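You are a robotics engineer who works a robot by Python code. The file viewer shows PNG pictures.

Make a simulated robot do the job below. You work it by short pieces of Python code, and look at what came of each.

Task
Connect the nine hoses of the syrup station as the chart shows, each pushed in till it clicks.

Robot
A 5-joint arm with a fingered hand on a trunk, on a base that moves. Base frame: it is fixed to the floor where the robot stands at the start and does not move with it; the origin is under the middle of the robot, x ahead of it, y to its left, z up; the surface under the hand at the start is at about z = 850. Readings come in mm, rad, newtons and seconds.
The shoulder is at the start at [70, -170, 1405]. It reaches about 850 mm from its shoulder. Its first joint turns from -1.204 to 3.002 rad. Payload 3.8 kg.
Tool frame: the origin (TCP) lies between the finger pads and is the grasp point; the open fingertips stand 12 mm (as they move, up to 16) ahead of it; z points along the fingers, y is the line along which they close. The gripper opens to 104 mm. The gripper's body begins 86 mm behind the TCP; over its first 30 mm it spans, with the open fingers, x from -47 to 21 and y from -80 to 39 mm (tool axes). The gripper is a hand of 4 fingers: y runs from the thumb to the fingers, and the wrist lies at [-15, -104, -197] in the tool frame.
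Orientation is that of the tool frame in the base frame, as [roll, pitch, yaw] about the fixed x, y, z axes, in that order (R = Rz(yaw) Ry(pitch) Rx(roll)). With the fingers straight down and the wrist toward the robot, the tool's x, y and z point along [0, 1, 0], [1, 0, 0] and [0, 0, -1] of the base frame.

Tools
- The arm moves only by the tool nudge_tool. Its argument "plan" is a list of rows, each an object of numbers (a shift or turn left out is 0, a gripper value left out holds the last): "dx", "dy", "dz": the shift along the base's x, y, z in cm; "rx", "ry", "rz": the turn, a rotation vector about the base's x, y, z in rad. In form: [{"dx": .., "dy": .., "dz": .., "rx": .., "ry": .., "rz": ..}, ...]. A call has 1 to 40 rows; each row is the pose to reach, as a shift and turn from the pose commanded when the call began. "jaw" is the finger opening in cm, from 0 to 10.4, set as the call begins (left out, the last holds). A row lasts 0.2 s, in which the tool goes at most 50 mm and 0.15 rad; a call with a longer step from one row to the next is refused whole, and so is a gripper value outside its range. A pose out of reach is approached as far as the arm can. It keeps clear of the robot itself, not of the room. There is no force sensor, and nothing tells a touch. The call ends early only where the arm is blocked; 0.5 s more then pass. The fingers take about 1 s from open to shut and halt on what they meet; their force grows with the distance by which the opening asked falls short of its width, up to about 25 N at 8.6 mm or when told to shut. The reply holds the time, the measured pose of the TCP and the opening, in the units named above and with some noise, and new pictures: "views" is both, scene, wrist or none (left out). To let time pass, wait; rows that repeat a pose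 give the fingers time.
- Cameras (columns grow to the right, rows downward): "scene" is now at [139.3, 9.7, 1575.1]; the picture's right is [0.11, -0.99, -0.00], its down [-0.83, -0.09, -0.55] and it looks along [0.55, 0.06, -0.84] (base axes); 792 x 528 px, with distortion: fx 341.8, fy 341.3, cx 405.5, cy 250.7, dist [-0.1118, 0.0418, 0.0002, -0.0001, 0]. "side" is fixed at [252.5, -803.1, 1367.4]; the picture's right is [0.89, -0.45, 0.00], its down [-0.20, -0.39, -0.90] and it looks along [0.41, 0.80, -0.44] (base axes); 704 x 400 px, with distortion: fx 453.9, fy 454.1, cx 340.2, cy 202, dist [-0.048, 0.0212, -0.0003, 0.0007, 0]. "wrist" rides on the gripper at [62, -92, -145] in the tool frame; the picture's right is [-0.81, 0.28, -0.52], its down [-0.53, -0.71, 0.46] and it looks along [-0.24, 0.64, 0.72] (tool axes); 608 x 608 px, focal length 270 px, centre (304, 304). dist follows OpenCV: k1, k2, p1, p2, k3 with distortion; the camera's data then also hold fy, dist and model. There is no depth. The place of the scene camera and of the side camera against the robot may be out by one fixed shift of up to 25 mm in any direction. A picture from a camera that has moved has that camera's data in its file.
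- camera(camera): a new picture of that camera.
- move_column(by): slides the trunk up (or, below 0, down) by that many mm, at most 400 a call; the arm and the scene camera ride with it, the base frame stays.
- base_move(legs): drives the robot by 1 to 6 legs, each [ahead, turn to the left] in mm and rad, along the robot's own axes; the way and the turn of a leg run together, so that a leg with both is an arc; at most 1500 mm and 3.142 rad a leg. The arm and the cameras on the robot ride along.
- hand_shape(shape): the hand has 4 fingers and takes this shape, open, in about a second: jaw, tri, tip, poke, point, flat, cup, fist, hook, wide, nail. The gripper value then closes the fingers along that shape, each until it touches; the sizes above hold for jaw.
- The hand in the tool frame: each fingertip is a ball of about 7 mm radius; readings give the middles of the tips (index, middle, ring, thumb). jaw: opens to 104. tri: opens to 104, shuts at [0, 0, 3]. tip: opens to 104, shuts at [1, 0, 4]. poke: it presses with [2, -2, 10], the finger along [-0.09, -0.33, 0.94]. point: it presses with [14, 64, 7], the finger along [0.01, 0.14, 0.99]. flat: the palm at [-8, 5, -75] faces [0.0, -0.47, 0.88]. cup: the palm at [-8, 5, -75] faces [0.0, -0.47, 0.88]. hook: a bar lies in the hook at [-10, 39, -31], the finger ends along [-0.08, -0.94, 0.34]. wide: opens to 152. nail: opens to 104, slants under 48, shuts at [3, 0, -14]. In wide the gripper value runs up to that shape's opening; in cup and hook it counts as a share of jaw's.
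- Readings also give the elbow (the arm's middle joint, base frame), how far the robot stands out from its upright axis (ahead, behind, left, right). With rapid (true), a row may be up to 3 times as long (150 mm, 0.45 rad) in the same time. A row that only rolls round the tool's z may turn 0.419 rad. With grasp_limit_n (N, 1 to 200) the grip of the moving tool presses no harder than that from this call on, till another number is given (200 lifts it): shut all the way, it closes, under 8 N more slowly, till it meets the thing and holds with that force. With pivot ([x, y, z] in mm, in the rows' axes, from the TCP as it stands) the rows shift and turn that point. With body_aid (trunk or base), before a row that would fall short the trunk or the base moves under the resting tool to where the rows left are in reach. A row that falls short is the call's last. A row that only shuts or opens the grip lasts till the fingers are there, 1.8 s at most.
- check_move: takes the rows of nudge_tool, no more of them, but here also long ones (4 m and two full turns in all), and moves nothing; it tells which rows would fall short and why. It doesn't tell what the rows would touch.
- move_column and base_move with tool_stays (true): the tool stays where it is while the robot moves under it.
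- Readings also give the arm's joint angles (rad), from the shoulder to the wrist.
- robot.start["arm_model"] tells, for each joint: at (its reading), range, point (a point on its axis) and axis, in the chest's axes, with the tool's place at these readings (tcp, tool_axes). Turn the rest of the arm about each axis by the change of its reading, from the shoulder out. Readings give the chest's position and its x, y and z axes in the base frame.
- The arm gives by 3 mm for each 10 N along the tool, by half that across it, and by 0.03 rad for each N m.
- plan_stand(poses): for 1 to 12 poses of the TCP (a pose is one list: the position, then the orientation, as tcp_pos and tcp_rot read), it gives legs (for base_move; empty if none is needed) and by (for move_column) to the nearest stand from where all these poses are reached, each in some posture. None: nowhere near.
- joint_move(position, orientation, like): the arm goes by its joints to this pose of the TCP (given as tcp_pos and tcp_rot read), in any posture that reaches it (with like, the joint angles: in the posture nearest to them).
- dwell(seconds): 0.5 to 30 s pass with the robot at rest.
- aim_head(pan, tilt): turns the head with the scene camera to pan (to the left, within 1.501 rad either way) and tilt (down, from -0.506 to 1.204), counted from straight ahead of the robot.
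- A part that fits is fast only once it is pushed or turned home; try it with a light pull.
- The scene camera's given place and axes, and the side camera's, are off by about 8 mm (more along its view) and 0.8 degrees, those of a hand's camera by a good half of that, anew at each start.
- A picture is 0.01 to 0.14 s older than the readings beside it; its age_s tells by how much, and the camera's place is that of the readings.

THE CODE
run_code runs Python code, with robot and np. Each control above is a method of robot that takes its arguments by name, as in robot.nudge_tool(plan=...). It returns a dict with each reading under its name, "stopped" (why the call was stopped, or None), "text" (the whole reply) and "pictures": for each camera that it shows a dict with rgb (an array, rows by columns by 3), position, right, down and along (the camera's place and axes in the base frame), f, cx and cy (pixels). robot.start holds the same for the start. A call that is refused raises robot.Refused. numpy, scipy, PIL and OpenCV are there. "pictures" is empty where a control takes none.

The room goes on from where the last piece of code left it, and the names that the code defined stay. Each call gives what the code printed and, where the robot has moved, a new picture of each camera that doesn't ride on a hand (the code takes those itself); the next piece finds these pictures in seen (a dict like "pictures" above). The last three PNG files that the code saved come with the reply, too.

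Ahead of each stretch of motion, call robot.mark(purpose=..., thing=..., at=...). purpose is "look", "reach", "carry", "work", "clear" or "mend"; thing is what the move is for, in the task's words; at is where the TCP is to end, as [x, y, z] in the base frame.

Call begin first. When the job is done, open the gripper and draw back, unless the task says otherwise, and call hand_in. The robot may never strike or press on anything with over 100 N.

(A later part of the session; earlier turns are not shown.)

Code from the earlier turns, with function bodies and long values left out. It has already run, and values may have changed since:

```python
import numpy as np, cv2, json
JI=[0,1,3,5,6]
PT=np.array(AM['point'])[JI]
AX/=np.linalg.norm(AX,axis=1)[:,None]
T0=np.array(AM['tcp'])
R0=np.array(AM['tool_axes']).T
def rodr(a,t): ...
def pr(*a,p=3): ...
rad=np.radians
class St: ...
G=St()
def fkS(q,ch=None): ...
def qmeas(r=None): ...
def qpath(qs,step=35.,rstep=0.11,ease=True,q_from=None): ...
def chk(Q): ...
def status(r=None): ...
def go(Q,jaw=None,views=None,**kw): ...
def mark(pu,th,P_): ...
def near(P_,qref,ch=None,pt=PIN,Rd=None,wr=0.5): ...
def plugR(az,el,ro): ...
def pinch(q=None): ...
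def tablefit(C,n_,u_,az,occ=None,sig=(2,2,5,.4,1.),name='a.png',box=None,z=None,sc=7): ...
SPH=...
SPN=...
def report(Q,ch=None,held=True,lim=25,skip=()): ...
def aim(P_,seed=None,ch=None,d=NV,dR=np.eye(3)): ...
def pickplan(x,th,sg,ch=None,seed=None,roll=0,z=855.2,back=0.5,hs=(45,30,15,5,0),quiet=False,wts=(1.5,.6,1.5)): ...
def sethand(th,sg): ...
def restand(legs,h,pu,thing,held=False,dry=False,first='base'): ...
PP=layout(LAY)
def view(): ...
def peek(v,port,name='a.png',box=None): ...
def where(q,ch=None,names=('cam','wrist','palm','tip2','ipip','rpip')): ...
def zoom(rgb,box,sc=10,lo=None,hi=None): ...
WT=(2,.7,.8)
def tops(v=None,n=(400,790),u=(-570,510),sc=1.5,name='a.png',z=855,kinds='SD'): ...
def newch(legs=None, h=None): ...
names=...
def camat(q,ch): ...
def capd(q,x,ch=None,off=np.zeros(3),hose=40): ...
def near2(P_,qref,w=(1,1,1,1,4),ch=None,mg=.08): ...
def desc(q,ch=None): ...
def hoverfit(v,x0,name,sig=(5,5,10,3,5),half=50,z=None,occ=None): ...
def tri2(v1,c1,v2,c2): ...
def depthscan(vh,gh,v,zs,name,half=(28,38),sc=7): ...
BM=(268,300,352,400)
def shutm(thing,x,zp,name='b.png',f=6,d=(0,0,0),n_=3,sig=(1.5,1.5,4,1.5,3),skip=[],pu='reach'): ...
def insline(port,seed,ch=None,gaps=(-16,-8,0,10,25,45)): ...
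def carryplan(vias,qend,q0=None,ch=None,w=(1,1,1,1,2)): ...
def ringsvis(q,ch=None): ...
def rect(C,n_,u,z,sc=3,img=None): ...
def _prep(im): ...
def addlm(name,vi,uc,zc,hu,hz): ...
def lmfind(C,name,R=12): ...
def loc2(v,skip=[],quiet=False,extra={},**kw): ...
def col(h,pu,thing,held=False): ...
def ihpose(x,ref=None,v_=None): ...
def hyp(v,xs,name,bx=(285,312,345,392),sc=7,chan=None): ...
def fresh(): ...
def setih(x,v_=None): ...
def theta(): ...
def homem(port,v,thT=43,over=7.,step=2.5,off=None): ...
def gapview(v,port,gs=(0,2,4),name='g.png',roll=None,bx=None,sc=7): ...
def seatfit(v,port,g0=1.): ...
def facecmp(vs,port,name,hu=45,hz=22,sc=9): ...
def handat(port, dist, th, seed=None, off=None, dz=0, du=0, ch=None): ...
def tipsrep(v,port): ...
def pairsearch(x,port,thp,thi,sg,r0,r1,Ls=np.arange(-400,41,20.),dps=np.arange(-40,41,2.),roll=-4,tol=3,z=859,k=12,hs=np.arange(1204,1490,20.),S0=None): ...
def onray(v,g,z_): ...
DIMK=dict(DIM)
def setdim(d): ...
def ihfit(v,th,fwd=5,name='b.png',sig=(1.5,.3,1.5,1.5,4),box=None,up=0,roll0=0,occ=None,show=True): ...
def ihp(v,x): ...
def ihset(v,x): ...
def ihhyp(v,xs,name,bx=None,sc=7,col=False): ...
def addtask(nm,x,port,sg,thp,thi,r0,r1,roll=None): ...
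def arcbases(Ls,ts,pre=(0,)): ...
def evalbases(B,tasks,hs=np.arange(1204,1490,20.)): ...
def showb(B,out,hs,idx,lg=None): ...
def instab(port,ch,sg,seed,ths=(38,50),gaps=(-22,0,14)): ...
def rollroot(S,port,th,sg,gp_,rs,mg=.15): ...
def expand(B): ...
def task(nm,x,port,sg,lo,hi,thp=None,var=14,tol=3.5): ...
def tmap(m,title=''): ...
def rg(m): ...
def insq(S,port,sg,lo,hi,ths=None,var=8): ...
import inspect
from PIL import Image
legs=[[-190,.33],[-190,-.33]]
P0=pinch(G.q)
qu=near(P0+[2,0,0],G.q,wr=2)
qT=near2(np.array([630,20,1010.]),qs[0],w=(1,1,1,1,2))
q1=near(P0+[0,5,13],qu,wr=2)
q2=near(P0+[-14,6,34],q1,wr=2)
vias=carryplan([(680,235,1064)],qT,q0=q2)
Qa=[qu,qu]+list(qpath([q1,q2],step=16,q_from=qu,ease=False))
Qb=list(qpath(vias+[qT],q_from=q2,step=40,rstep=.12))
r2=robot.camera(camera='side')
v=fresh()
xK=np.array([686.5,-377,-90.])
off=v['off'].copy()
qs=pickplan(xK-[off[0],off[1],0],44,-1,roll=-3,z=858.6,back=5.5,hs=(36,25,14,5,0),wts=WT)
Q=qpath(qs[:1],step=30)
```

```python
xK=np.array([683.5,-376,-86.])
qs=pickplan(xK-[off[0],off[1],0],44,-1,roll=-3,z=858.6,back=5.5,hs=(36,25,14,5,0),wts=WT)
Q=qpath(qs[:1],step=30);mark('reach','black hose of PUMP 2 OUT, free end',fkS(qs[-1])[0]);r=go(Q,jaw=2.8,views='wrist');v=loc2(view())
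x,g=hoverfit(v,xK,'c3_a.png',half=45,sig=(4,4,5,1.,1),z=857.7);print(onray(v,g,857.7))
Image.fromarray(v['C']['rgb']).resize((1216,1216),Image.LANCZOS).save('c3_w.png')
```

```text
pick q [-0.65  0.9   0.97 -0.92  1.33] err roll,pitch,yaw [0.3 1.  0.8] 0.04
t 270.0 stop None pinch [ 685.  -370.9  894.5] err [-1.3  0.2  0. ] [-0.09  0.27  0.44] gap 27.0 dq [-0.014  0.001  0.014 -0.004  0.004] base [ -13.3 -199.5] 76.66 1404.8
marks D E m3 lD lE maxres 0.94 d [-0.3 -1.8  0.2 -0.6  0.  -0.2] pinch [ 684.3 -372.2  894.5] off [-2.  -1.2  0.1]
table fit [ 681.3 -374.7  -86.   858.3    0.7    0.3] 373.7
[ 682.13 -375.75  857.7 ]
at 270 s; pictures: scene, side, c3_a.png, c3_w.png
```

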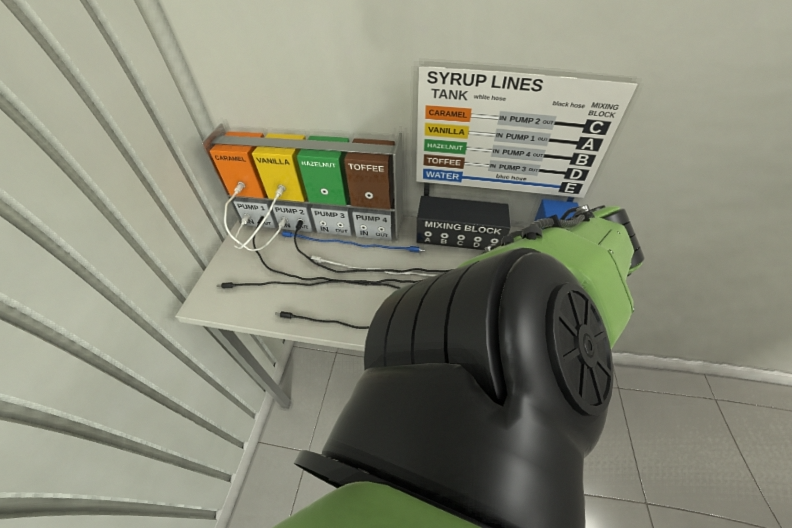

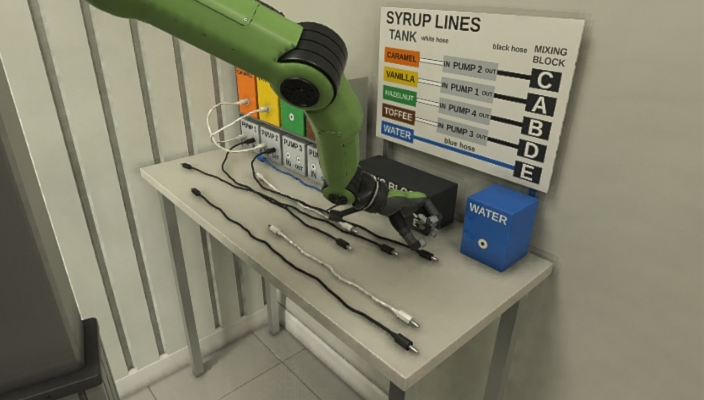

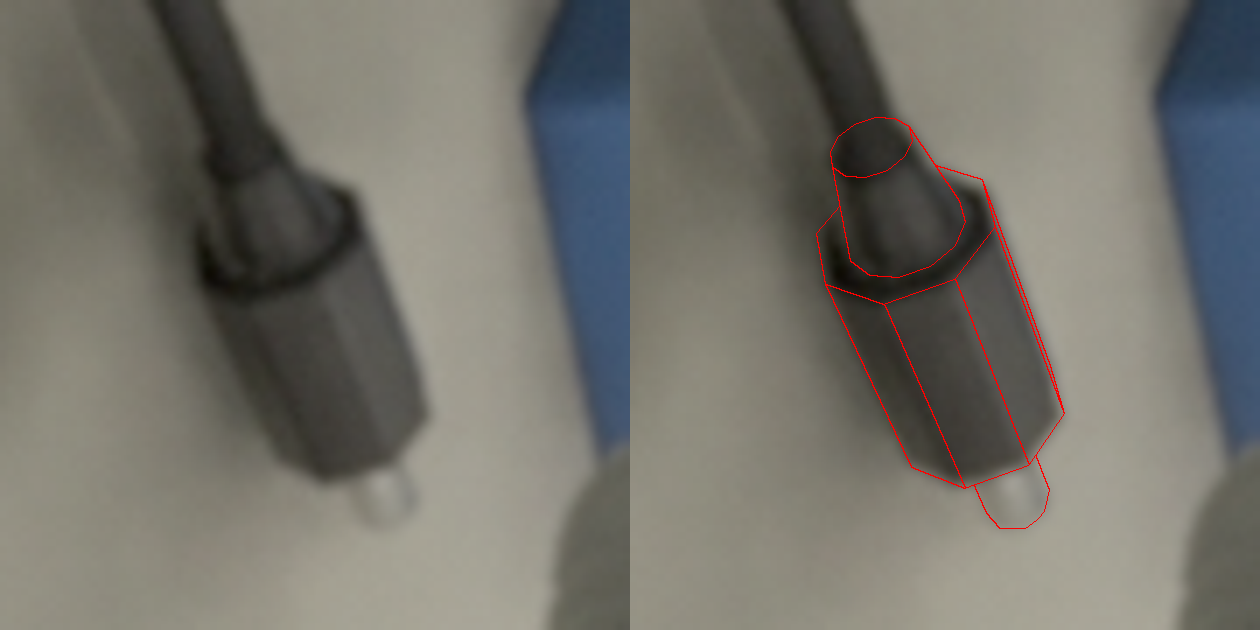

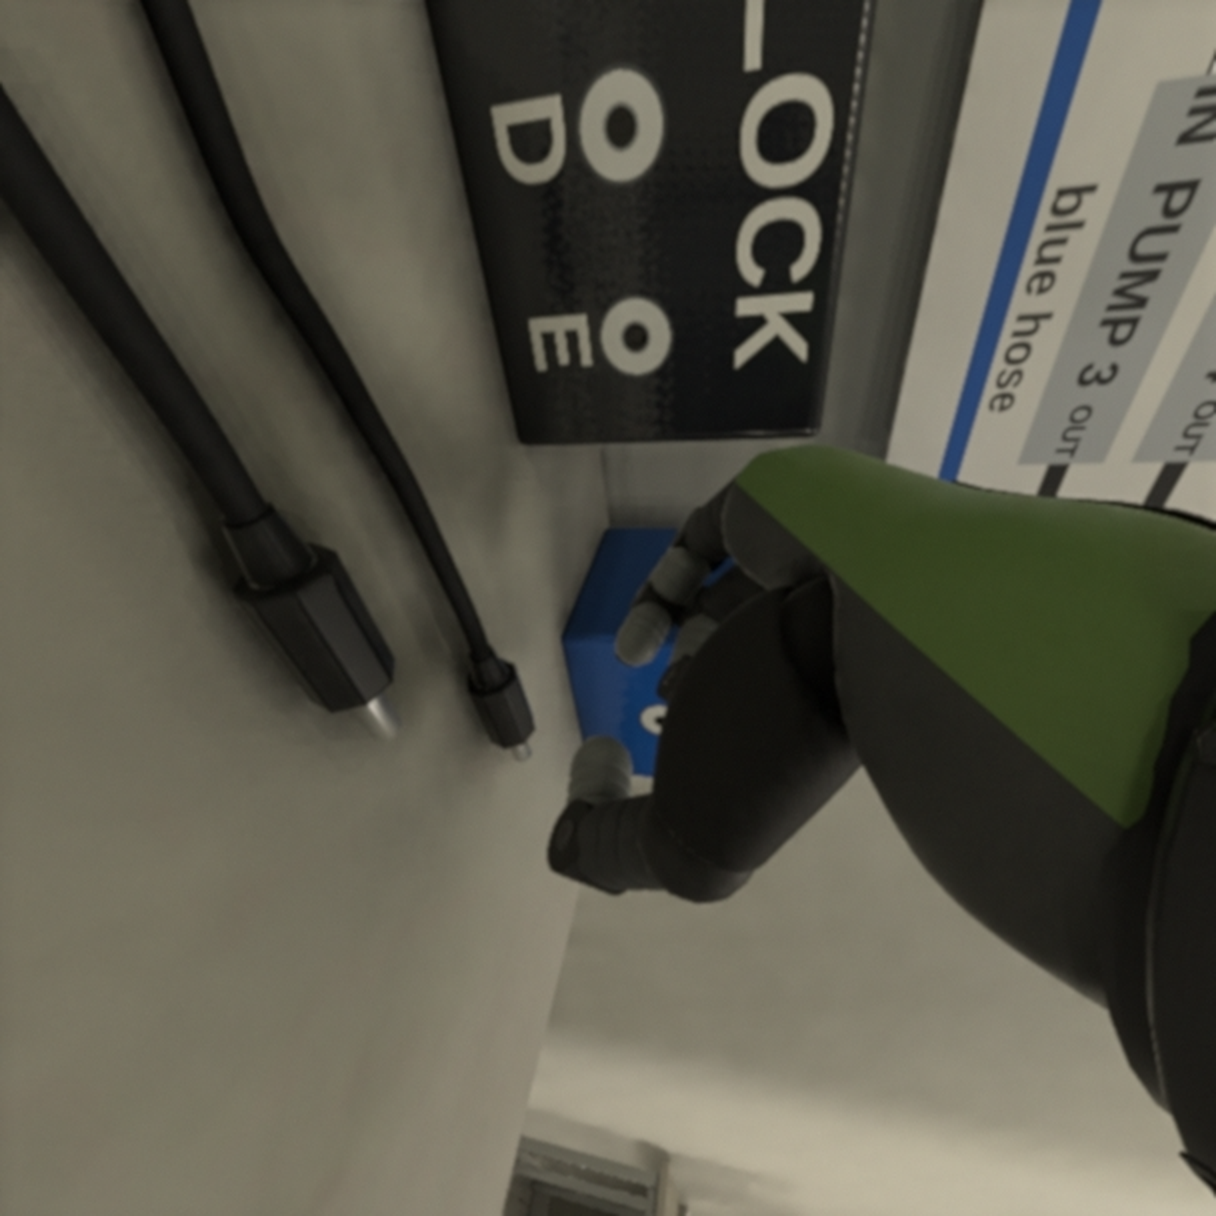

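```python
xK=np.array([682.,-375.5,-86.]);off=v['off'].copy()
qs=pickplan(xK-[off[0],off[1],0],44,-1,roll=-3,z=858.3,back=5.5,hs=(14,5,0),wts=WT)
where(qs[-1],names=('ttip','tip2','tmid','tbase','itip','idip','imid','cam'));print(SPH[[SPN.index(k) for k in ('ttip','tip2','tmid','tbase')],3])
Q=qpath(qs,step=13);mark('reach','black hose of PUMP 2 OUT, free end',fkS(Q[-1])[0]);r=go(Q,views='wrist');v=loc2(view());Tp,TR=v['T']
x,g=tablefit(v['C'],*xK,None,box=BM,name='c3_a.png',z=857.7,sig=(2,2,4,.6,1),sc=8)
ft=np.array(r['fingertips']);tp=[Tp+TR@ft[i] for i in(0,3)];A=plugR(rad(x[2]),0,0);d=A.T@((tp[0]+tp[1])/2-g[0]);pr('tips z',[round(t_[2],1) for t_ in tp],'pinch-plug (fwd,left,up)',d,p=1)
```

```text
pick q [-0.65  0.9   0.99 -0.93  1.34] err roll,pitch,yaw [0.2 0.9 0.8] 0.04
{'ttip': [671.0, -370.0, 859.0], 'tip2': [649.0, -370.0, 859.0], 'tmid': [637.0, -346.0, 887.0], 'tbase': [639.0, -320.0, 910.0], 'itip': [697.0, -367.0, 858.0], 'idip': [711.0, -362.0, 864.0], 'imid': [719.0, -352.0, 871.0], 'cam': [570.0, -238.0, 906.0]}
[ 7.7  9.  13.  18. ]
t 271.5 stop None pinch [ 681.4 -369.1  858.8] err [-2.2 -0.3  0.6] [-0.18  0.17  0.51] gap 27.1 dq [-0.013  0.002  0.015 -0.002  0.001] base [ -13.3 -199.5] 76.66 1404.8
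marks E lD lE maxres 0.9 d [-0.8 -0.5 -0.3  1.3 -0.3  0.2] pinch [ 680.8 -369.2  858.3] off [-2.9 -0.4  0.1]
table fit [ 682.3 -376.8  -86.3  857.5    1.1    0.4] 334.0
tips z [np.float64(859.7), np.float64(858.9)] pinch-plug (fwd,left,up) [-6.5  0.2  1.8]
at 271 s; pictures: scene, side, c3_a.png
```

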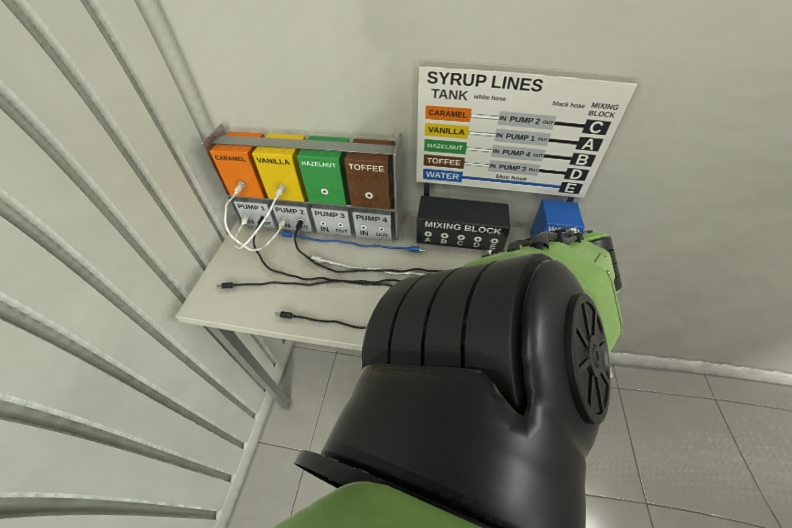

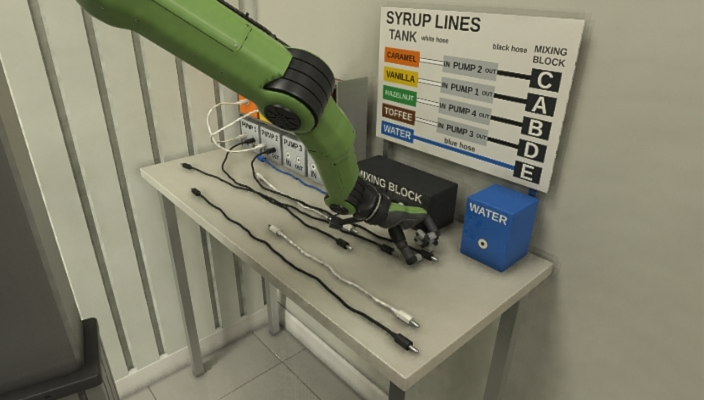

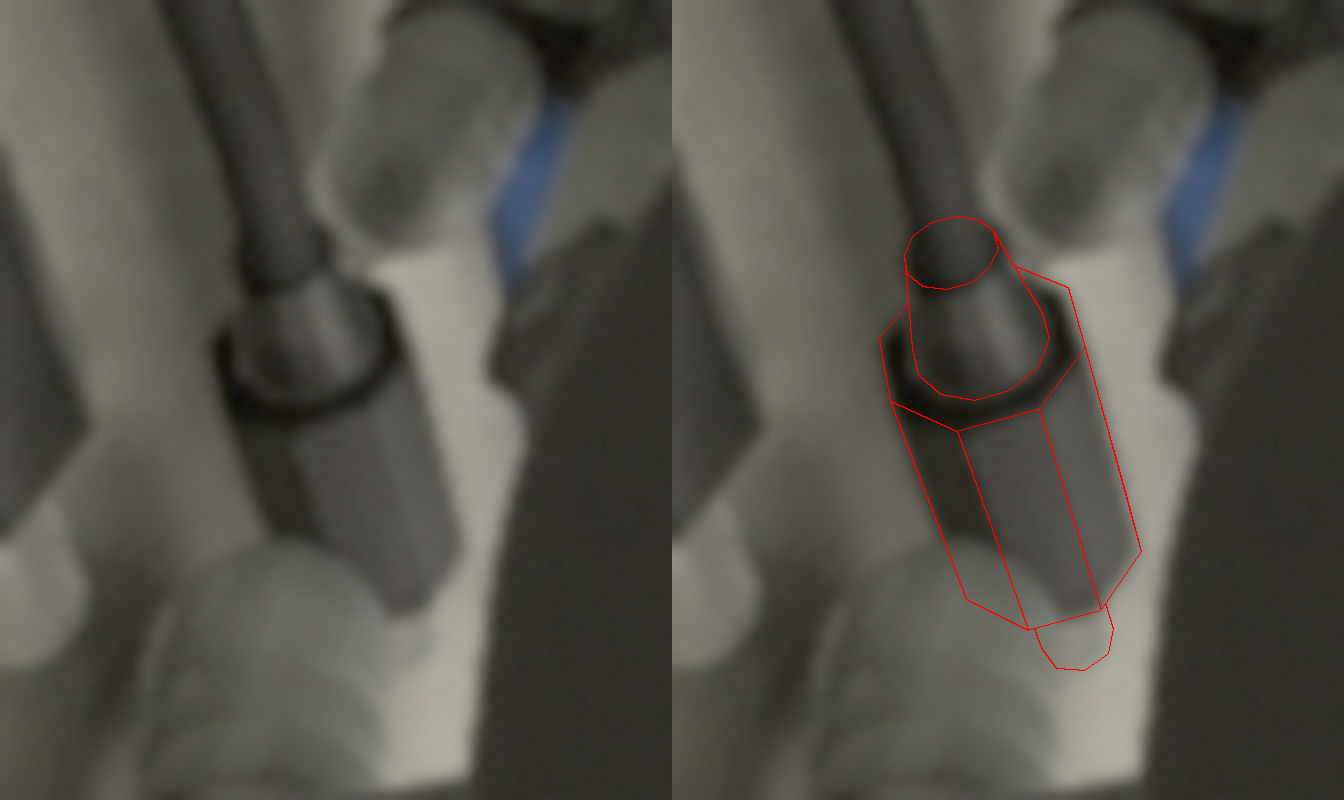

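```python
x,g,v=shutm('black hose of PUMP 2 OUT, free end',x,857.7,name='c3_a.png',f=6,d=(0,-1.2,-.4))
```

```text
t 272.6 stop None pinch [ 679.7 -369.9  858.9] err [-3.9  0.1  1.1] [-0.03  0.3   0.66] gap 12.7 dq [-0.015  0.003  0.018 -0.002  0.003] base [ -13.3 -199.5] 76.66 1404.8
rej D 5.7 [-241.65  895.42    1.66]
rings ['E'] maxres 0.01 d [-0.2 -0.9 -0.3  0.1  0.  -0.2] pinch [ 680.6 -370.2  858.2] off [-3.1 -0.2  0.3]
tips [array([ 693.9, -368.6,  858.6]), array([ 666.1, -371.1,  859.7])] [[3.4, 12.1, -14.3], [-9.5, -3.0, -47.6], [-24.4, -7.3, -56.1], [1.8, -15.7, -16.3]]
table fit [ 682.2 -377.   -86.1  857.5    0.9    0.4] 251.5
plug centre vs tips (fwd,left,up) [ 7.3  1.7 -1.8] yaw -1.3 theta 44.0 tip dist 27.9
at 273 s; pictures: scene, side, c3_a.png
```

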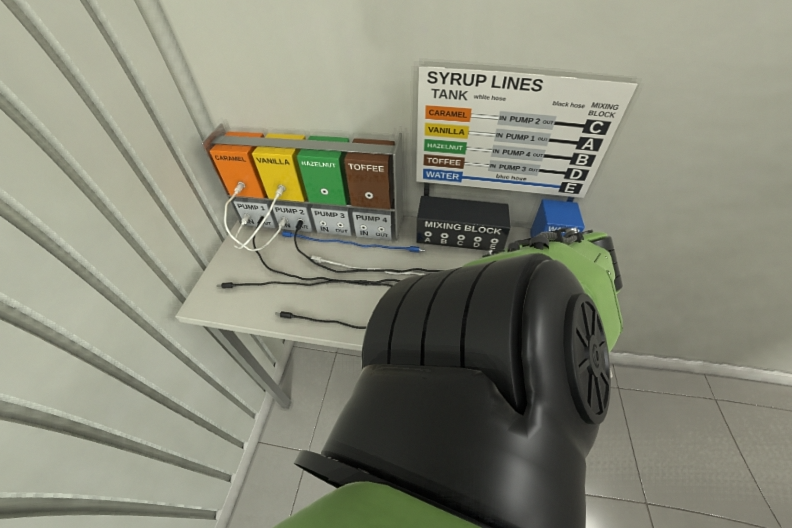

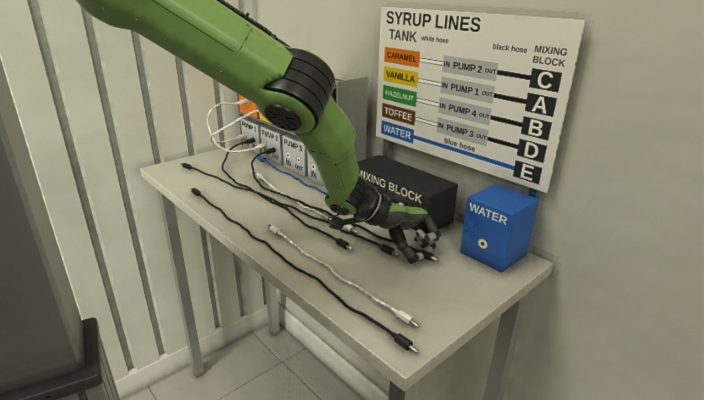

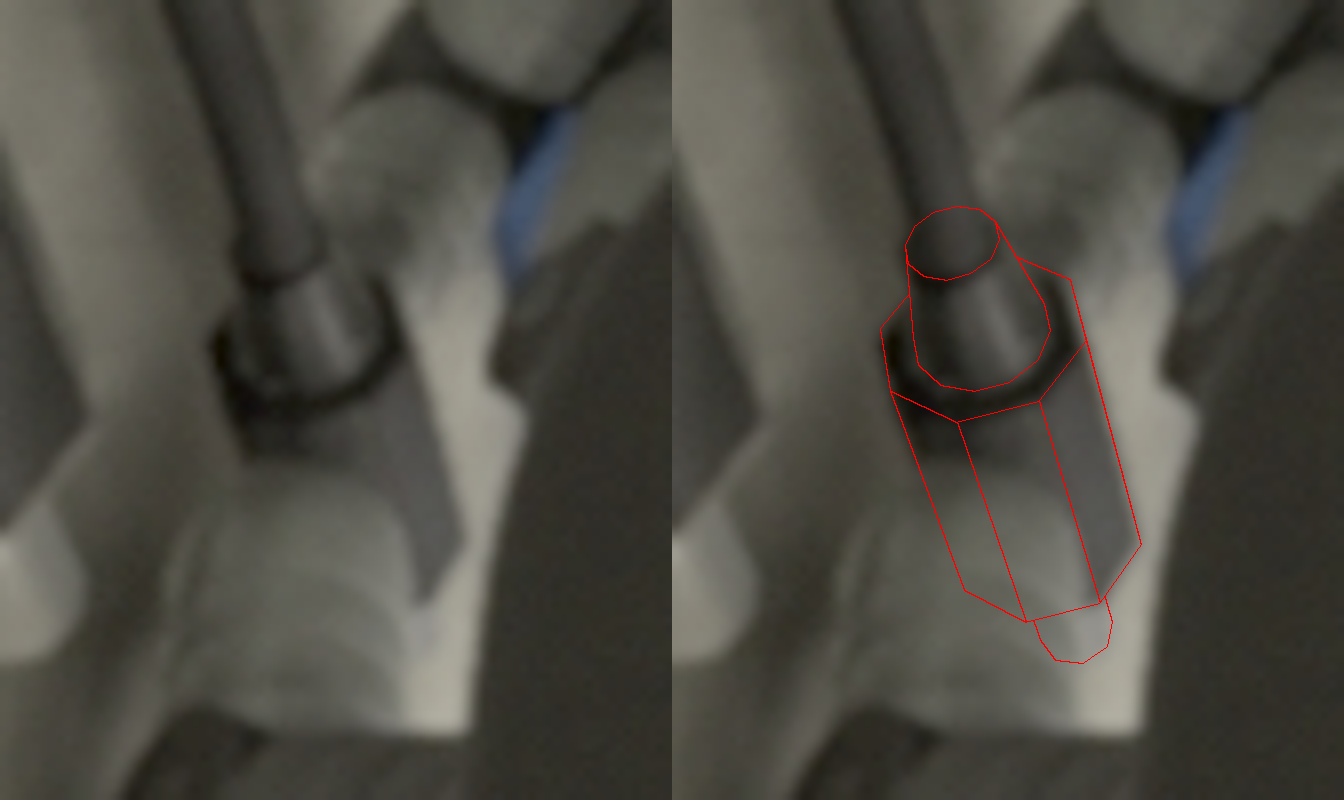

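```python
xi=ihfit(v,44,fwd=5,name='c3_a.png',sig=(2,.3,1.5,1.5,3),roll0=.4)
ihhyp(v,[(4.6,-.3,-.9,-1.3,44,.4),(5,-.3,0,-1.3,44,.4),(5,-.3,-2,-1.3,44,.4)],'c3_b.png')
```

```text
ih fit [-0.3  0.1 -0.6 -0.6 -0.3  0.4] 249
plug centre vs tips (fwd,left,up) [ 4.9  0.2 -1.1] yaw -0.5 theta 44.2 tip dist 27.9
at 273 s; pictures: c3_a.png, c3_b.png
```

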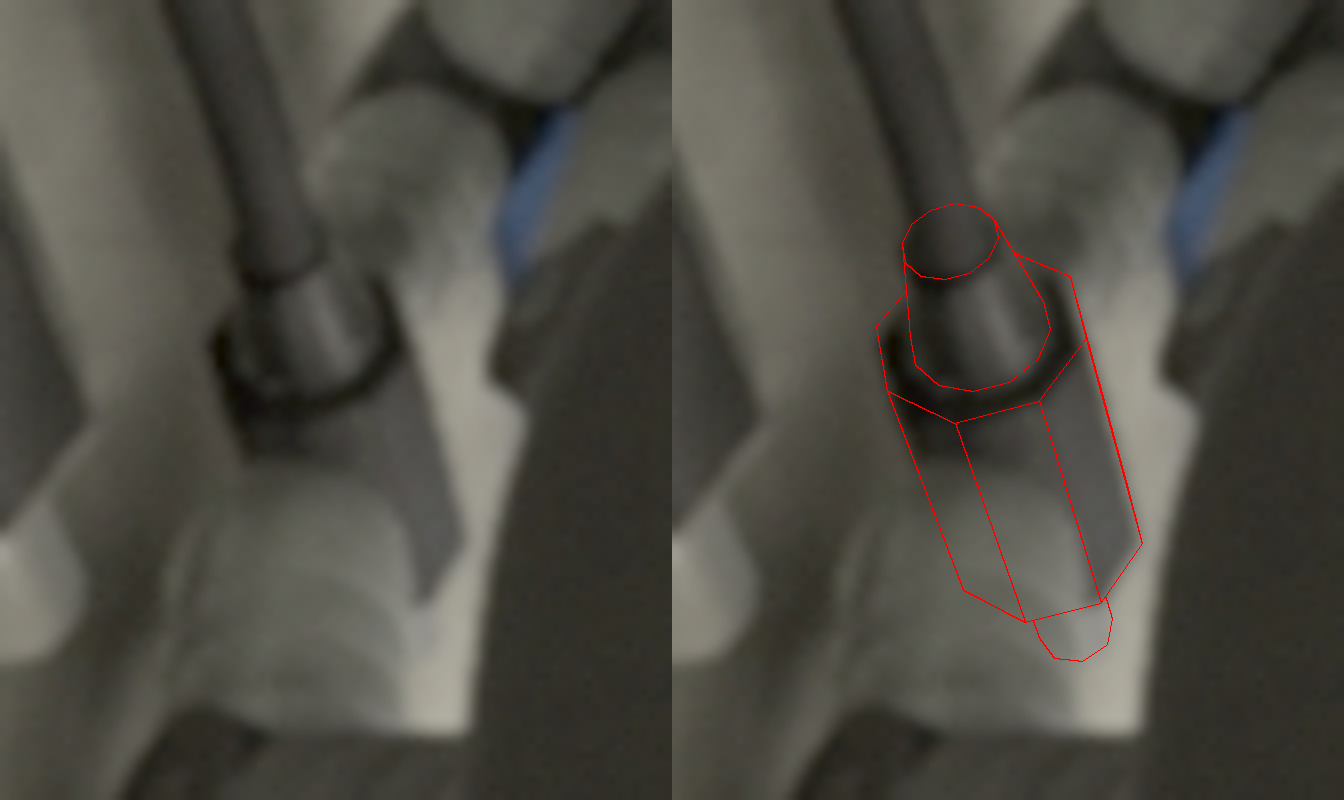

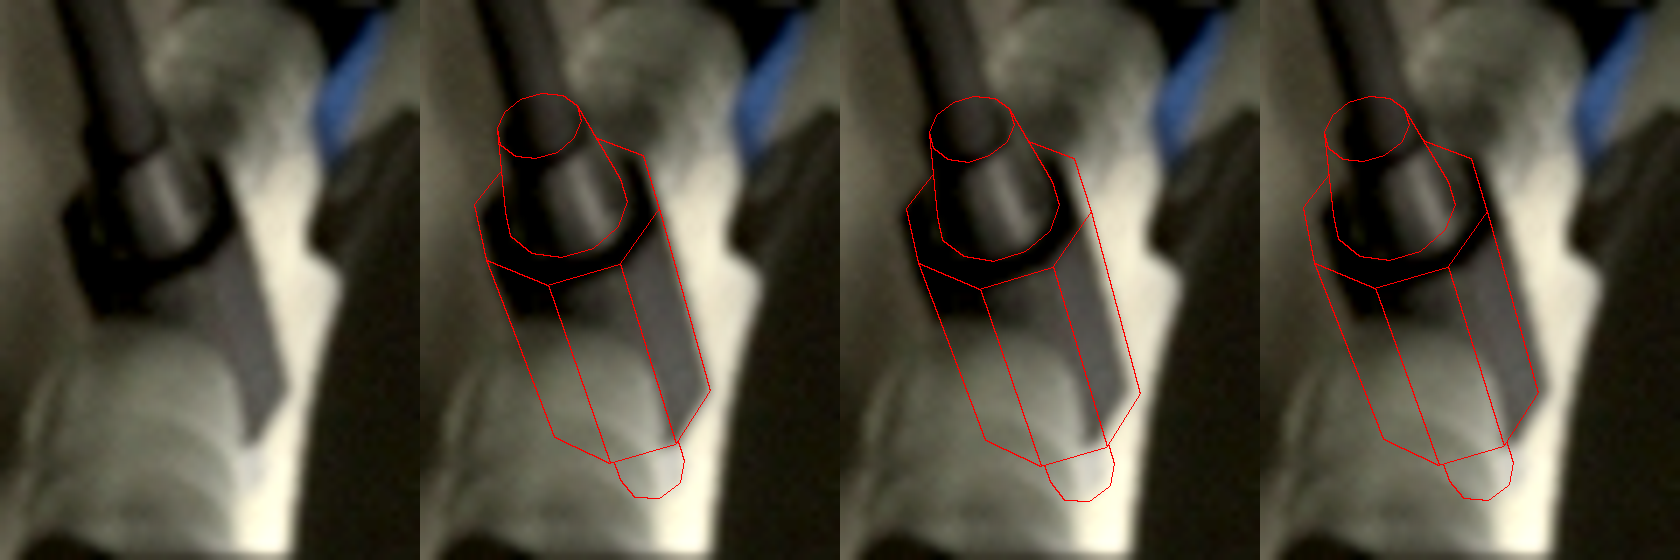

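```python
ihset(v,(4.8,-.3,-.8,-1,40,.4));OFFp=np.array([-3,0,.2])
seedC=np.array([-.85,1.15,1.28,-.33,.17])
for gp in (45,25,12,0,-15):
    q,ro,e=aim(PP['C']-[gp,0,0]-OFFp,seedC);print(gp,desc(q),round(e,2))
qe,ro,e=aim(PP['C']-[14,0,0]-OFFp,seedC);qp,_,_=aim(PP['C']-[50,0,-4]-OFFp,seedC)
q0=G.q;ql=near(pinch(q0)+[0,1,14],q0,wr=1)
def via(P_,t,w=(1,1,1,1,2)):
    q=near2(np.array(P_,float),q0*(1-t)+qe*t,w=w);print(desc(q));return q
V=[ql,via((668,-362,915),0),via((600,-345,975),0),via((500,-322,975),.0),via((430,-292,945),.1),via((470,-250,925),.5),via((570,-215,912),.85),qp,qe]
Q=qpath(V,step=34,rstep=.11);print(len(Q),chk(Q));report(Q)
```

```text
plug centre vs tips (fwd,left,up) [ 5.   0.  -1.3] yaw -0.9 theta 39.9 tip dist 27.9
45 q [-1.    1.25  1.36 -0.26  0.48] pinch [ 674. -196.  895.] az 0 el 0 roll 28 cam [ 540. -255. 1001.] wrist [ 573. -217. 1078.] elbow [ 464. -318. 1322.] 0.0
25 q [-0.94  1.21  1.26 -0.15  0.45] pinch [ 694. -196.  895.] az 0 el 0 roll 25 cam [ 560. -260.  997.] wrist [ 593. -227. 1077.] elbow [ 459. -320. 1311.] 0.0
12 q [-0.89  1.19  1.18 -0.07  0.43] pinch [ 707. -196.  895.] az 0 el 0 roll 22 cam [ 573. -264.  995.] wrist [ 606. -235. 1075.] elbow [ 456. -321. 1302.] 0.0
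0 q [-0.84  1.16  1.09  0.02  0.41] pinch [ 719. -196.  895.] az 0 el 0 roll 19 cam [ 585. -269.  991.] wrist [ 618. -243. 1073.] elbow [ 452. -321. 1292.] 0.0
-15 q [-0.75  1.12  0.96  0.16  0.38] pinch [ 734. -196.  895.] az 0 el 0 roll 15 cam [ 600. -276.  985.] wrist [ 633. -257. 1069.] elbow [ 446. -318. 1276.] 0.0
q [-1.07 -0.32  0.38 -1.18  0.92] pinch [ 678. -343.  920.] az -75 el -10 roll -1 cam [ 548. -253. 1007.] wrist [ 555. -301. 1085.] elbow [ 469. -323. 1356.]
q [-1.07 -0.32  0.78 -1.93  0.83] pinch [ 615. -324.  970.] az -76 el 6 roll -12 cam [ 472. -217.  996.] wrist [ 456. -245. 1082.] elbow [ 469. -323. 1356.]
q [-1.07 -0.32  1.04 -1.93  0.46] pinch [ 525. -282.  955.] az -58 el 8 roll 8 cam [ 373. -204. 1014.] wrist [ 391. -216. 1104.] elbow [ 469. -323. 1356.]
q [-1.07 -0.32  0.24  0.48  0.52] pinch [ 456. -242.  953.] az -85 el -68 roll 19 cam [ 502. -295. 1119.] wrist [ 587. -321. 1097.] elbow [ 469. -323. 1356.]
q [-1.07 -0.32  1.08 -1.69  0.69] pinch [ 475. -240.  923.] az -65 el -11 roll 10 cam [ 348. -173. 1032.] wrist [ 381. -211. 1109.] elbow [ 469. -323. 1356.]
q [-1.07 -0.15  0.78 -1.32  0.51] pinch [ 571. -213.  907.] az -47 el -8 roll 14 cam [ 431. -179. 1015.] wrist [ 475. -198. 1094.] elbow [ 491. -271. 1369.]
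Traceback (most recent call last):
  File "code235", line 10, in <module>
    Q=qpath(V,step=34,rstep=.11);print(len(Q),chk(Q));report(Q)
                                              ~~~^^^
  File "code15", line 48, in chk
    def chk(Q): return robot.check_move(plan=rows(Q))['text'].split('\n')[0]
                       ~~~~~~~~~~~~~~~~^^^^^^^^^^^^^^
Refused: the rows must be a list of 1 to 40 entries
at 273 s; pictures: none, as the robot has not moved
```

```python
import types
used=set()
for k_,f_ in list(globals().items()):
    if isinstance(f_,types.FunctionType) and f_.__globals__ is globals():
        def names(c):
            s=set(i.argval for i in __import__('dis').get_instructions(c) if i.opname=='LOAD_GLOBAL')
            for k in c.co_consts:
                if isinstance(k,types.CodeType): s|=names(k)
            return s
        for n_ in names(f_.__code__):
            if n_ in globals() and not isinstance(globals()[n_],(types.FunctionType,types.ModuleType,type)): used.add((n_,k_))
import collections
dd=collections.defaultdict(list)
for a_,b_ in used: dd[a_].append(b_)
print({k:v_[:3] for k,v_ in dd.items()})
```

```text
{'pt_': ['T'], 'FTN': ['ihfit', 'handat', 'insok'], 'LM': ['lmfind', 'addlm', 'loc2'], 'PP': ['clear', 'ringzoom', 'homem'], 'rad': ['ihpose', 'ihp', 'pickplan'], 'SPN': ['where', 'desc', 'report'], 'PT': ['fkc'], 'G': ['snap', 'plan_carry', 'qmeas'], 'CR0': ['wcam', 'give', 'toolpose'], 'OCC': ['shutm', 'handfit', 'inhand'], 'PIN': ['locate', 'grab', 'pick'], 'AN': ['plugedges'], 'NV': ['handfit', 'leave', 'homerows'], 'CAL': ['locate', 'camat', 'toolcam'], 'SPH': ['desc', 'capd', 'clear'], 'HMd': ['ringsvis', 'locate', 'seatfit'], 'robot': ['view', 'fresh', 'mark'], 'QR': ['near2', 'margin', 'near'], 'PB': ['depth', 'pulltest', 'depth2'],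 'Wt': ['ikr'], 'DONE': ['clear', 'homerows', 'locate'], 'FC': ['fixcam'], 'RS': ['toB', 'rawchest', 'toS'], 'W0': ['cams'], 'TASK': ['addtask'], 'PORT': ['search', 'opts'], 'FA': ['armW'], 'SH': ['armW'], 'Rt_': ['T'], 'BOX': ['shut', 'ihfit', 'grab'], 'HS': ['rg', 'expand'], 'T0': ['fkc'], 'OFFp': ['handat'], 'qe': ['via'], 'seen': ['tops'], 'UA': ['armW'], 'VIEWS': ['addlm', 'camat', 'snap'], 'q0': ['via', 'fkc'], 'PN': ['BA'], 'S': ['addtask'], 'TAGS': ['render', 'overlay'], 'BM': ['ihfit', 'shutm'], 'DIM': ['overlay', 'setdim', 'inhand'], 'SG': ['task'], 'CT0': ['wcam', 'toolpose', 'give'], 'TQ': ['task'], 'JI': ['qmeas'], 'D0': ['cams'], 'BG': ['task', 'tmap'], 'NS': ['plugfaces'], 'R0': ['fkc'], 'lay0': ['BA'], 'TT': ['escore'], 'v': ['ihpose'], 'Cs': ['T'], 'erf': ['ringfit'], 'x': ['guess'], 'Ct': ['onsph'], 'S0': ['cams'], 'AX': ['fkc'], 'At': ['ikr'], 'ZP': ['tablefit'], 'BOXES': ['clear']}
at 273 s; pictures: none, as the robot has not moved
```

```python
am=robot.start['arm_model'];print(am if len(str(am))<1500 else str(am)[:1500])
```

```text
{'at': [-0.92468, 2.52567, 0.0, 1.99526, 0.0, -0.42412, 2.52549], 'range': [[-1.15192, 2.96706], [-0.40143, 2.56563], [0.0, 0.0], [0.03491, 2.51327], [0.0, 0.0], [-2.00713, 2.00713], [-3.00197, 3.00197]], 'point': [[69.9, -100.1, 0.1], [69.9, -169.3, 0.1], [136.3, -228.1, 50.2], [309.0, -365.4, 143.4], [359.4, -359.4, 62.5], [413.5, -313.6, -116.7], [446.6, -313.6, -160.7]], 'axis': [[0.0, -1.0, 0.0002], [-0.6021, 0.0002, 0.7984], [0.0, 0.0, 0.0], [0.4612, 0.8163, 0.3477], [0.0, 0.0, 0.0], [0.4612, 0.8163, 0.3477], [0.602, 0.0, -0.7985]], 'slides': [False, False, False, False, False, False, False], 'tcp': [517.9, -298.6, -314.0], 'tool_axes': [[-0.0003, 1.0, -0.0003], [1.0, 0.0003, 0.0002], [0.0002, -0.0003, -1.0]]}
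at 273 s; pictures: none, as the robot has not moved
```

```python
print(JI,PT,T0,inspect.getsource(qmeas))
QZERO=np.array(am['at'])[JI]
def fkc(q,allp=False):
    R=np.eye(3);t=np.zeros(3);ps=[]
    for i in range(5):
        ps.append(R@PT[i]+t)
        Ri=rodr(AX[i],q[i]-QZERO[i]); t=t+R@(PT[i]-Ri@PT[i]); R=R@Ri
    if allp: return R@T0+t,R@R0,np.array(ps)
    return R@T0+t,R@R0
q0=QZERO.copy();status();print(desc(G.q))
```

```text
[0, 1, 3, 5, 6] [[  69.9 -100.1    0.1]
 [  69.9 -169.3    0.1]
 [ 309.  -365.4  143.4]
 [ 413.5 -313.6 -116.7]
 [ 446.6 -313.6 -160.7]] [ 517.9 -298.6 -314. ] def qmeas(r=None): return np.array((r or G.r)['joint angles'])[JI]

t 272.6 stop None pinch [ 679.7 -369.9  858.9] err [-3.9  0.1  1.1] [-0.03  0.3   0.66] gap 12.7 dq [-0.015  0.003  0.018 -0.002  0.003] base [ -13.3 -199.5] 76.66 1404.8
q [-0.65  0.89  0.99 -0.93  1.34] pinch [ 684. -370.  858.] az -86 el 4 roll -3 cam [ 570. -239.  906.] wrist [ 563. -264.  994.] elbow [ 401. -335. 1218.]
at 273 s; pictures: none, as the robot has not moved
```

```python
qS=G.q.copy();ql=near(pinch(qS)+[0,1,14],qS,wr=1)
def via(P_,t,w=(1,1,1,1,2)):
    q=near2(np.array(P_,float),qS*(1-t)+qe*t,w=w);print(desc(q));return q
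V=[ql,via((668,-362,915),0),via((600,-345,975),0),via((500,-322,975),.0),via((430,-292,945),.1),via((470,-250,925),.5),via((570,-215,912),.85),qp,qe]
Q=qpath(V,step=34,rstep=.11);print(len(Q),chk(Q[:40]));report(Q)
```

```text
q [-0.77  0.97  1.25 -1.29  1.32] pinch [ 669. -362.  914.] az -86 el 16 roll -5 cam [ 554. -224.  927.] wrist [ 542. -231. 1018.] elbow [ 415. -345. 1247.]
q [-0.83  0.99  1.56 -1.82  1.3 ] pinch [ 602. -346.  973.] az -95 el 29 roll -9 cam [ 503. -197.  947.] wrist [ 484. -183. 1036.] elbow [ 416. -350. 1256.]
q [-1.04  0.98  2.   -1.86  1.3 ] pinch [ 502. -322.  972.] az -77 el 24 roll 4 cam [ 375. -195.  984.] wrist [ 377. -188. 1075.] elbow [ 408. -380. 1284.]
q [-1.07  0.89  2.16 -1.71  1.21] pinch [ 431. -292.  942.] az -67 el 11 roll 17 cam [ 303. -183. 1006.] wrist [ 330. -188. 1094.] elbow [ 384. -400. 1277.]
q [-1.07  1.01  2.08 -1.38  0.85] pinch [ 471. -249.  922.] az -39 el 7 roll 28 cam [ 322. -199. 1009.] wrist [ 363. -183. 1090.] elbow [ 413. -378. 1292.]
q [-1.07  1.19  1.05  0.87  0.61] pinch [ 571. -214.  908.] az 23 el -34 roll -2 cam [ 544. -340. 1034.] wrist [ 616. -316. 1086.] elbow [ 453. -337. 1319.]
45 every row is in reach
clear table/ntip:-14@27 table/itip:-11@26 table/idip:-10@26 table/plug:-10@26 table/imid:-4@25 table/ttip:-3@27 table/mpip:3@25 table/tip2:3@27 table/ipip:5@25 table/mdip:9@26 block/ntip:10@44 table/rpip:13@26 | margin 0.08
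at 273 s; pictures: scene, side
```

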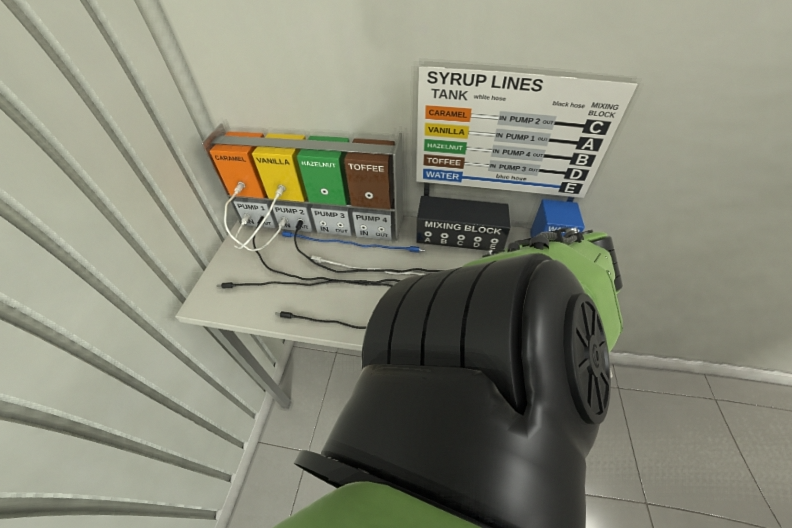

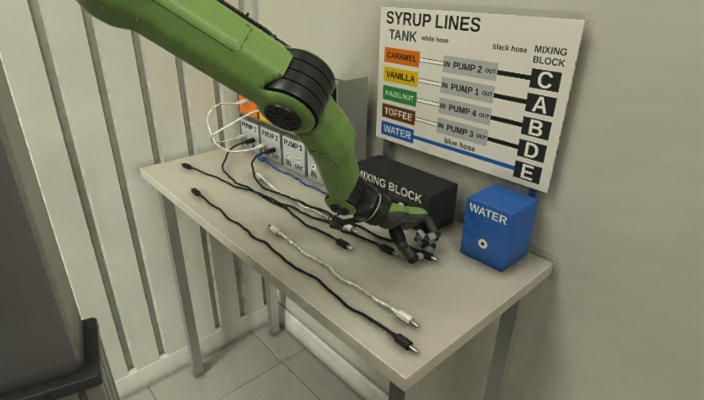

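```python
V=[ql,via((668,-362,910),0),via((605,-345,955),0),via((510,-322,958),.0),via((445,-290,940),.1)]
qm=near2(np.array([500,-235,925.]),V[-1]*.6+qp*.4,w=(1,1,2,2,2));print(desc(qm))
qm2=near2(np.array([590,-205,912.]),qm*.5+qp*.5,w=(1,1,2,2,2));print(desc(qm2));print(desc(qp))
Q=qpath(V+[qm,qm2,qp,qe],step=34,rstep=.115);print(len(Q),chk(Q[:40]));report(Q)
for q in Q[::3]: print(desc(q)[:95])
```

```text
q [-0.77  0.97  1.24 -1.26  1.33] pinch [ 669. -362.  909.] az -86 el 16 roll -4 cam [ 553. -225.  926.] wrist [ 542. -233. 1017.] elbow [ 413. -345. 1246.]
q [-0.84  0.98  1.54 -1.69  1.31] pinch [ 607. -345.  953.] az -90 el 25 roll -6 cam [ 499. -201.  941.] wrist [ 484. -193. 1032.] elbow [ 414. -354. 1257.]
q [-1.03  0.97  1.94 -1.77  1.31] pinch [ 512. -322.  956.] az -76 el 22 roll 5 cam [ 384. -196.  975.] wrist [ 388. -193. 1066.] elbow [ 406. -380. 1281.]
q [-1.07  0.92  2.12 -1.66  1.22] pinch [ 446. -290.  937.] az -66 el 11 roll 16 cam [ 315. -184. 1001.] wrist [ 341. -190. 1089.] elbow [ 391. -395. 1280.]
q [-1.07  1.08  2.02 -1.31  0.91] pinch [ 501. -234.  922.] az -38 el 7 roll 25 cam [ 347. -192. 1006.] wrist [ 386. -179. 1089.] elbow [ 430. -362. 1303.]
q [-1.07  1.23  1.77 -0.91  0.7 ] pinch [ 591. -205.  910.] az -17 el 7 roll 30 cam [ 435. -213. 1001.] wrist [ 469. -181. 1080.] elbow [ 460. -326. 1325.]
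q [-1.04  1.28  1.4  -0.3   0.52] pinch [ 669. -196.  899.] az 0 el 0 roll 29 cam [ 535. -252. 1006.] wrist [ 568. -212. 1082.] elbow [ 469. -312. 1331.]
27 every row is in reach
clear table/tip2:9@0 table/ttip:10@0 table/plug:10@0 block/ntip:10@26 table/itip:11@0 table/idip:16@0 table/ntip:19@0 block/ipip:19@0 table/imid:23@0 | margin 0.08
q [-0.69  0.91  1.04 -0.96  1.37] pinch [ 684. -370.  867.] az -85 el 5 roll -4 cam [ 569. -239
q [-0.78  0.97  1.29 -1.34  1.32] pinch [ 660. -361.  917.] az -87 el 18 roll -5 cam [ 546. -22
q [-0.86  0.98  1.6  -1.71  1.31] pinch [ 595. -340.  953.] az -88 el 25 roll -4 cam [ 484. -19
q [-1.04  0.97  1.98 -1.76  1.3 ] pinch [ 500. -317.  954.] az -74 el 20 roll 7 cam [ 371. -193
q [-1.07  0.93  2.11 -1.6   1.16] pinch [ 450. -282.  933.] az -62 el 10 roll 18 cam [ 315. -18
q [-1.07  1.05  2.05 -1.38  0.96] pinch [ 490. -245.  924.] az -43 el 8 roll 24 cam [ 338. -191
q [-1.07  1.19  1.88 -1.08  0.77] pinch [ 554. -211.  915.] az -24 el 7 roll 28 cam [ 397. -202
q [-1.07  1.26  1.63 -0.66  0.62] pinch [ 623. -198.  901.] az -9 el 3 roll 30 cam [ 476. -228.
q [-1.01  1.27  1.34 -0.23  0.49] pinch [ 682. -198.  899.] az 0 el 0 roll 28 cam [ 549. -257.
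at 273 s; pictures: scene, side
```

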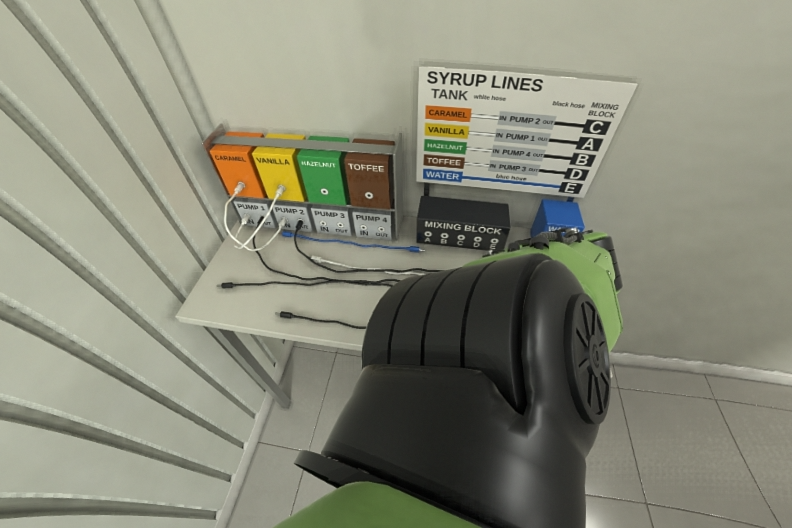

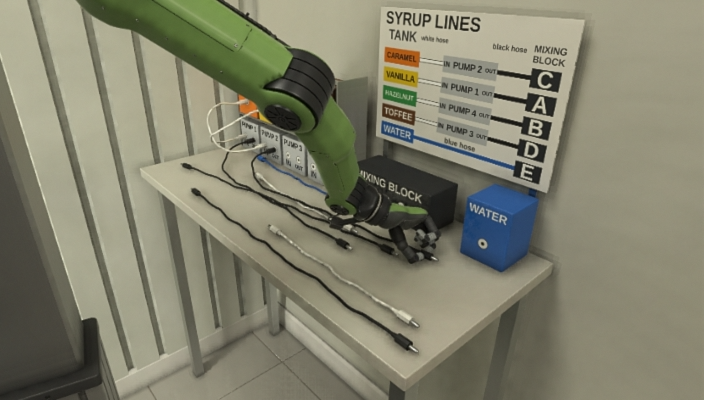

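```python
V=[ql,via((668,-362,915),0),via((605,-343,980),0),via((512,-320,982),.0),via((447,-289,948),.1)]
Q=qpath(V+[qm,qm2,qp,qe],step=33,rstep=.11);print(len(Q),chk(Q[:40]));report(Q)
mark('carry','black hose of PUMP 2 OUT to port C',fkS(qe)[0]);r=go([qS]+list(Q),grasp_limit_n=12,views='wrist');v=loc2(view())
xi=ihfit(v,39,fwd=5,name='c3_a.png',sig=(2,.3,1.5,1.5,5),roll0=.4,up=-.8);peek(v,'C','c3_b.png')
```

```text
q [-0.77  0.97  1.25 -1.29  1.32] pinch [ 669. -362.  914.] az -86 el 16 roll -5 cam [ 554. -224.  927.] wrist [ 542. -231. 1018.] elbow [ 415. -345. 1247.]
q [-0.81  0.99  1.55 -1.83  1.3 ] pinch [ 607. -344.  978.] az -96 el 29 roll -10 cam [ 510. -194.  949.] wrist [ 489. -179. 1037.] elbow [ 418. -347. 1256.]
q [-1.    0.98  1.96 -1.91  1.3 ] pinch [ 514. -320.  979.] az -80 el 26 roll 1 cam [ 391. -189.  981.] wrist [ 388. -179. 1072.] elbow [ 410. -374. 1279.]
q [-1.07  0.93  2.13 -1.7   1.21] pinch [ 448. -289.  945.] az -66 el 12 roll 16 cam [ 315. -183. 1005.] wrist [ 340. -186. 1093.] elbow [ 395. -393. 1282.]
29 every row is in reach
clear table/tip2:9@0 table/itip:10@0 table/ttip:10@0 table/plug:10@0 block/ntip:10@28 table/idip:15@0 table/ntip:19@0 block/ipip:19@1 table/imid:23@0 | margin 0.08
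t 279.3 stop None pinch [ 703.5 -197.   895. ] err [-1.9 -0.7  0. ] [-0.28  0.2   0.42] gap 11.8 dq [-0.008  0.005  0.006  0.001 -0.002] base [ -13.3 -199.5] 76.66 1404.8
marks 3in 3out 4in E p4a lE maxres 0.92 d [ 1.2  0.3  0.4 -0.8 -0.6 -1. ] pinch [ 704.1 -195.4  894.8] off [-1.3  0.9 -0.2]
ih fit [-0.3  0.1 -0.9 -1.6  4.7  0.3] 146
plug centre vs tips (fwd,left,up) [ 4.8  0.1 -2.1] yaw -1.5 theta 34.2 tip dist 28.2
tip-port (if unmoved in hand) [-12.5   1.9   1.6] axis [2.6 5.1]
at 279 s; pictures: scene, side, c3_a.png, c3_b.png
```

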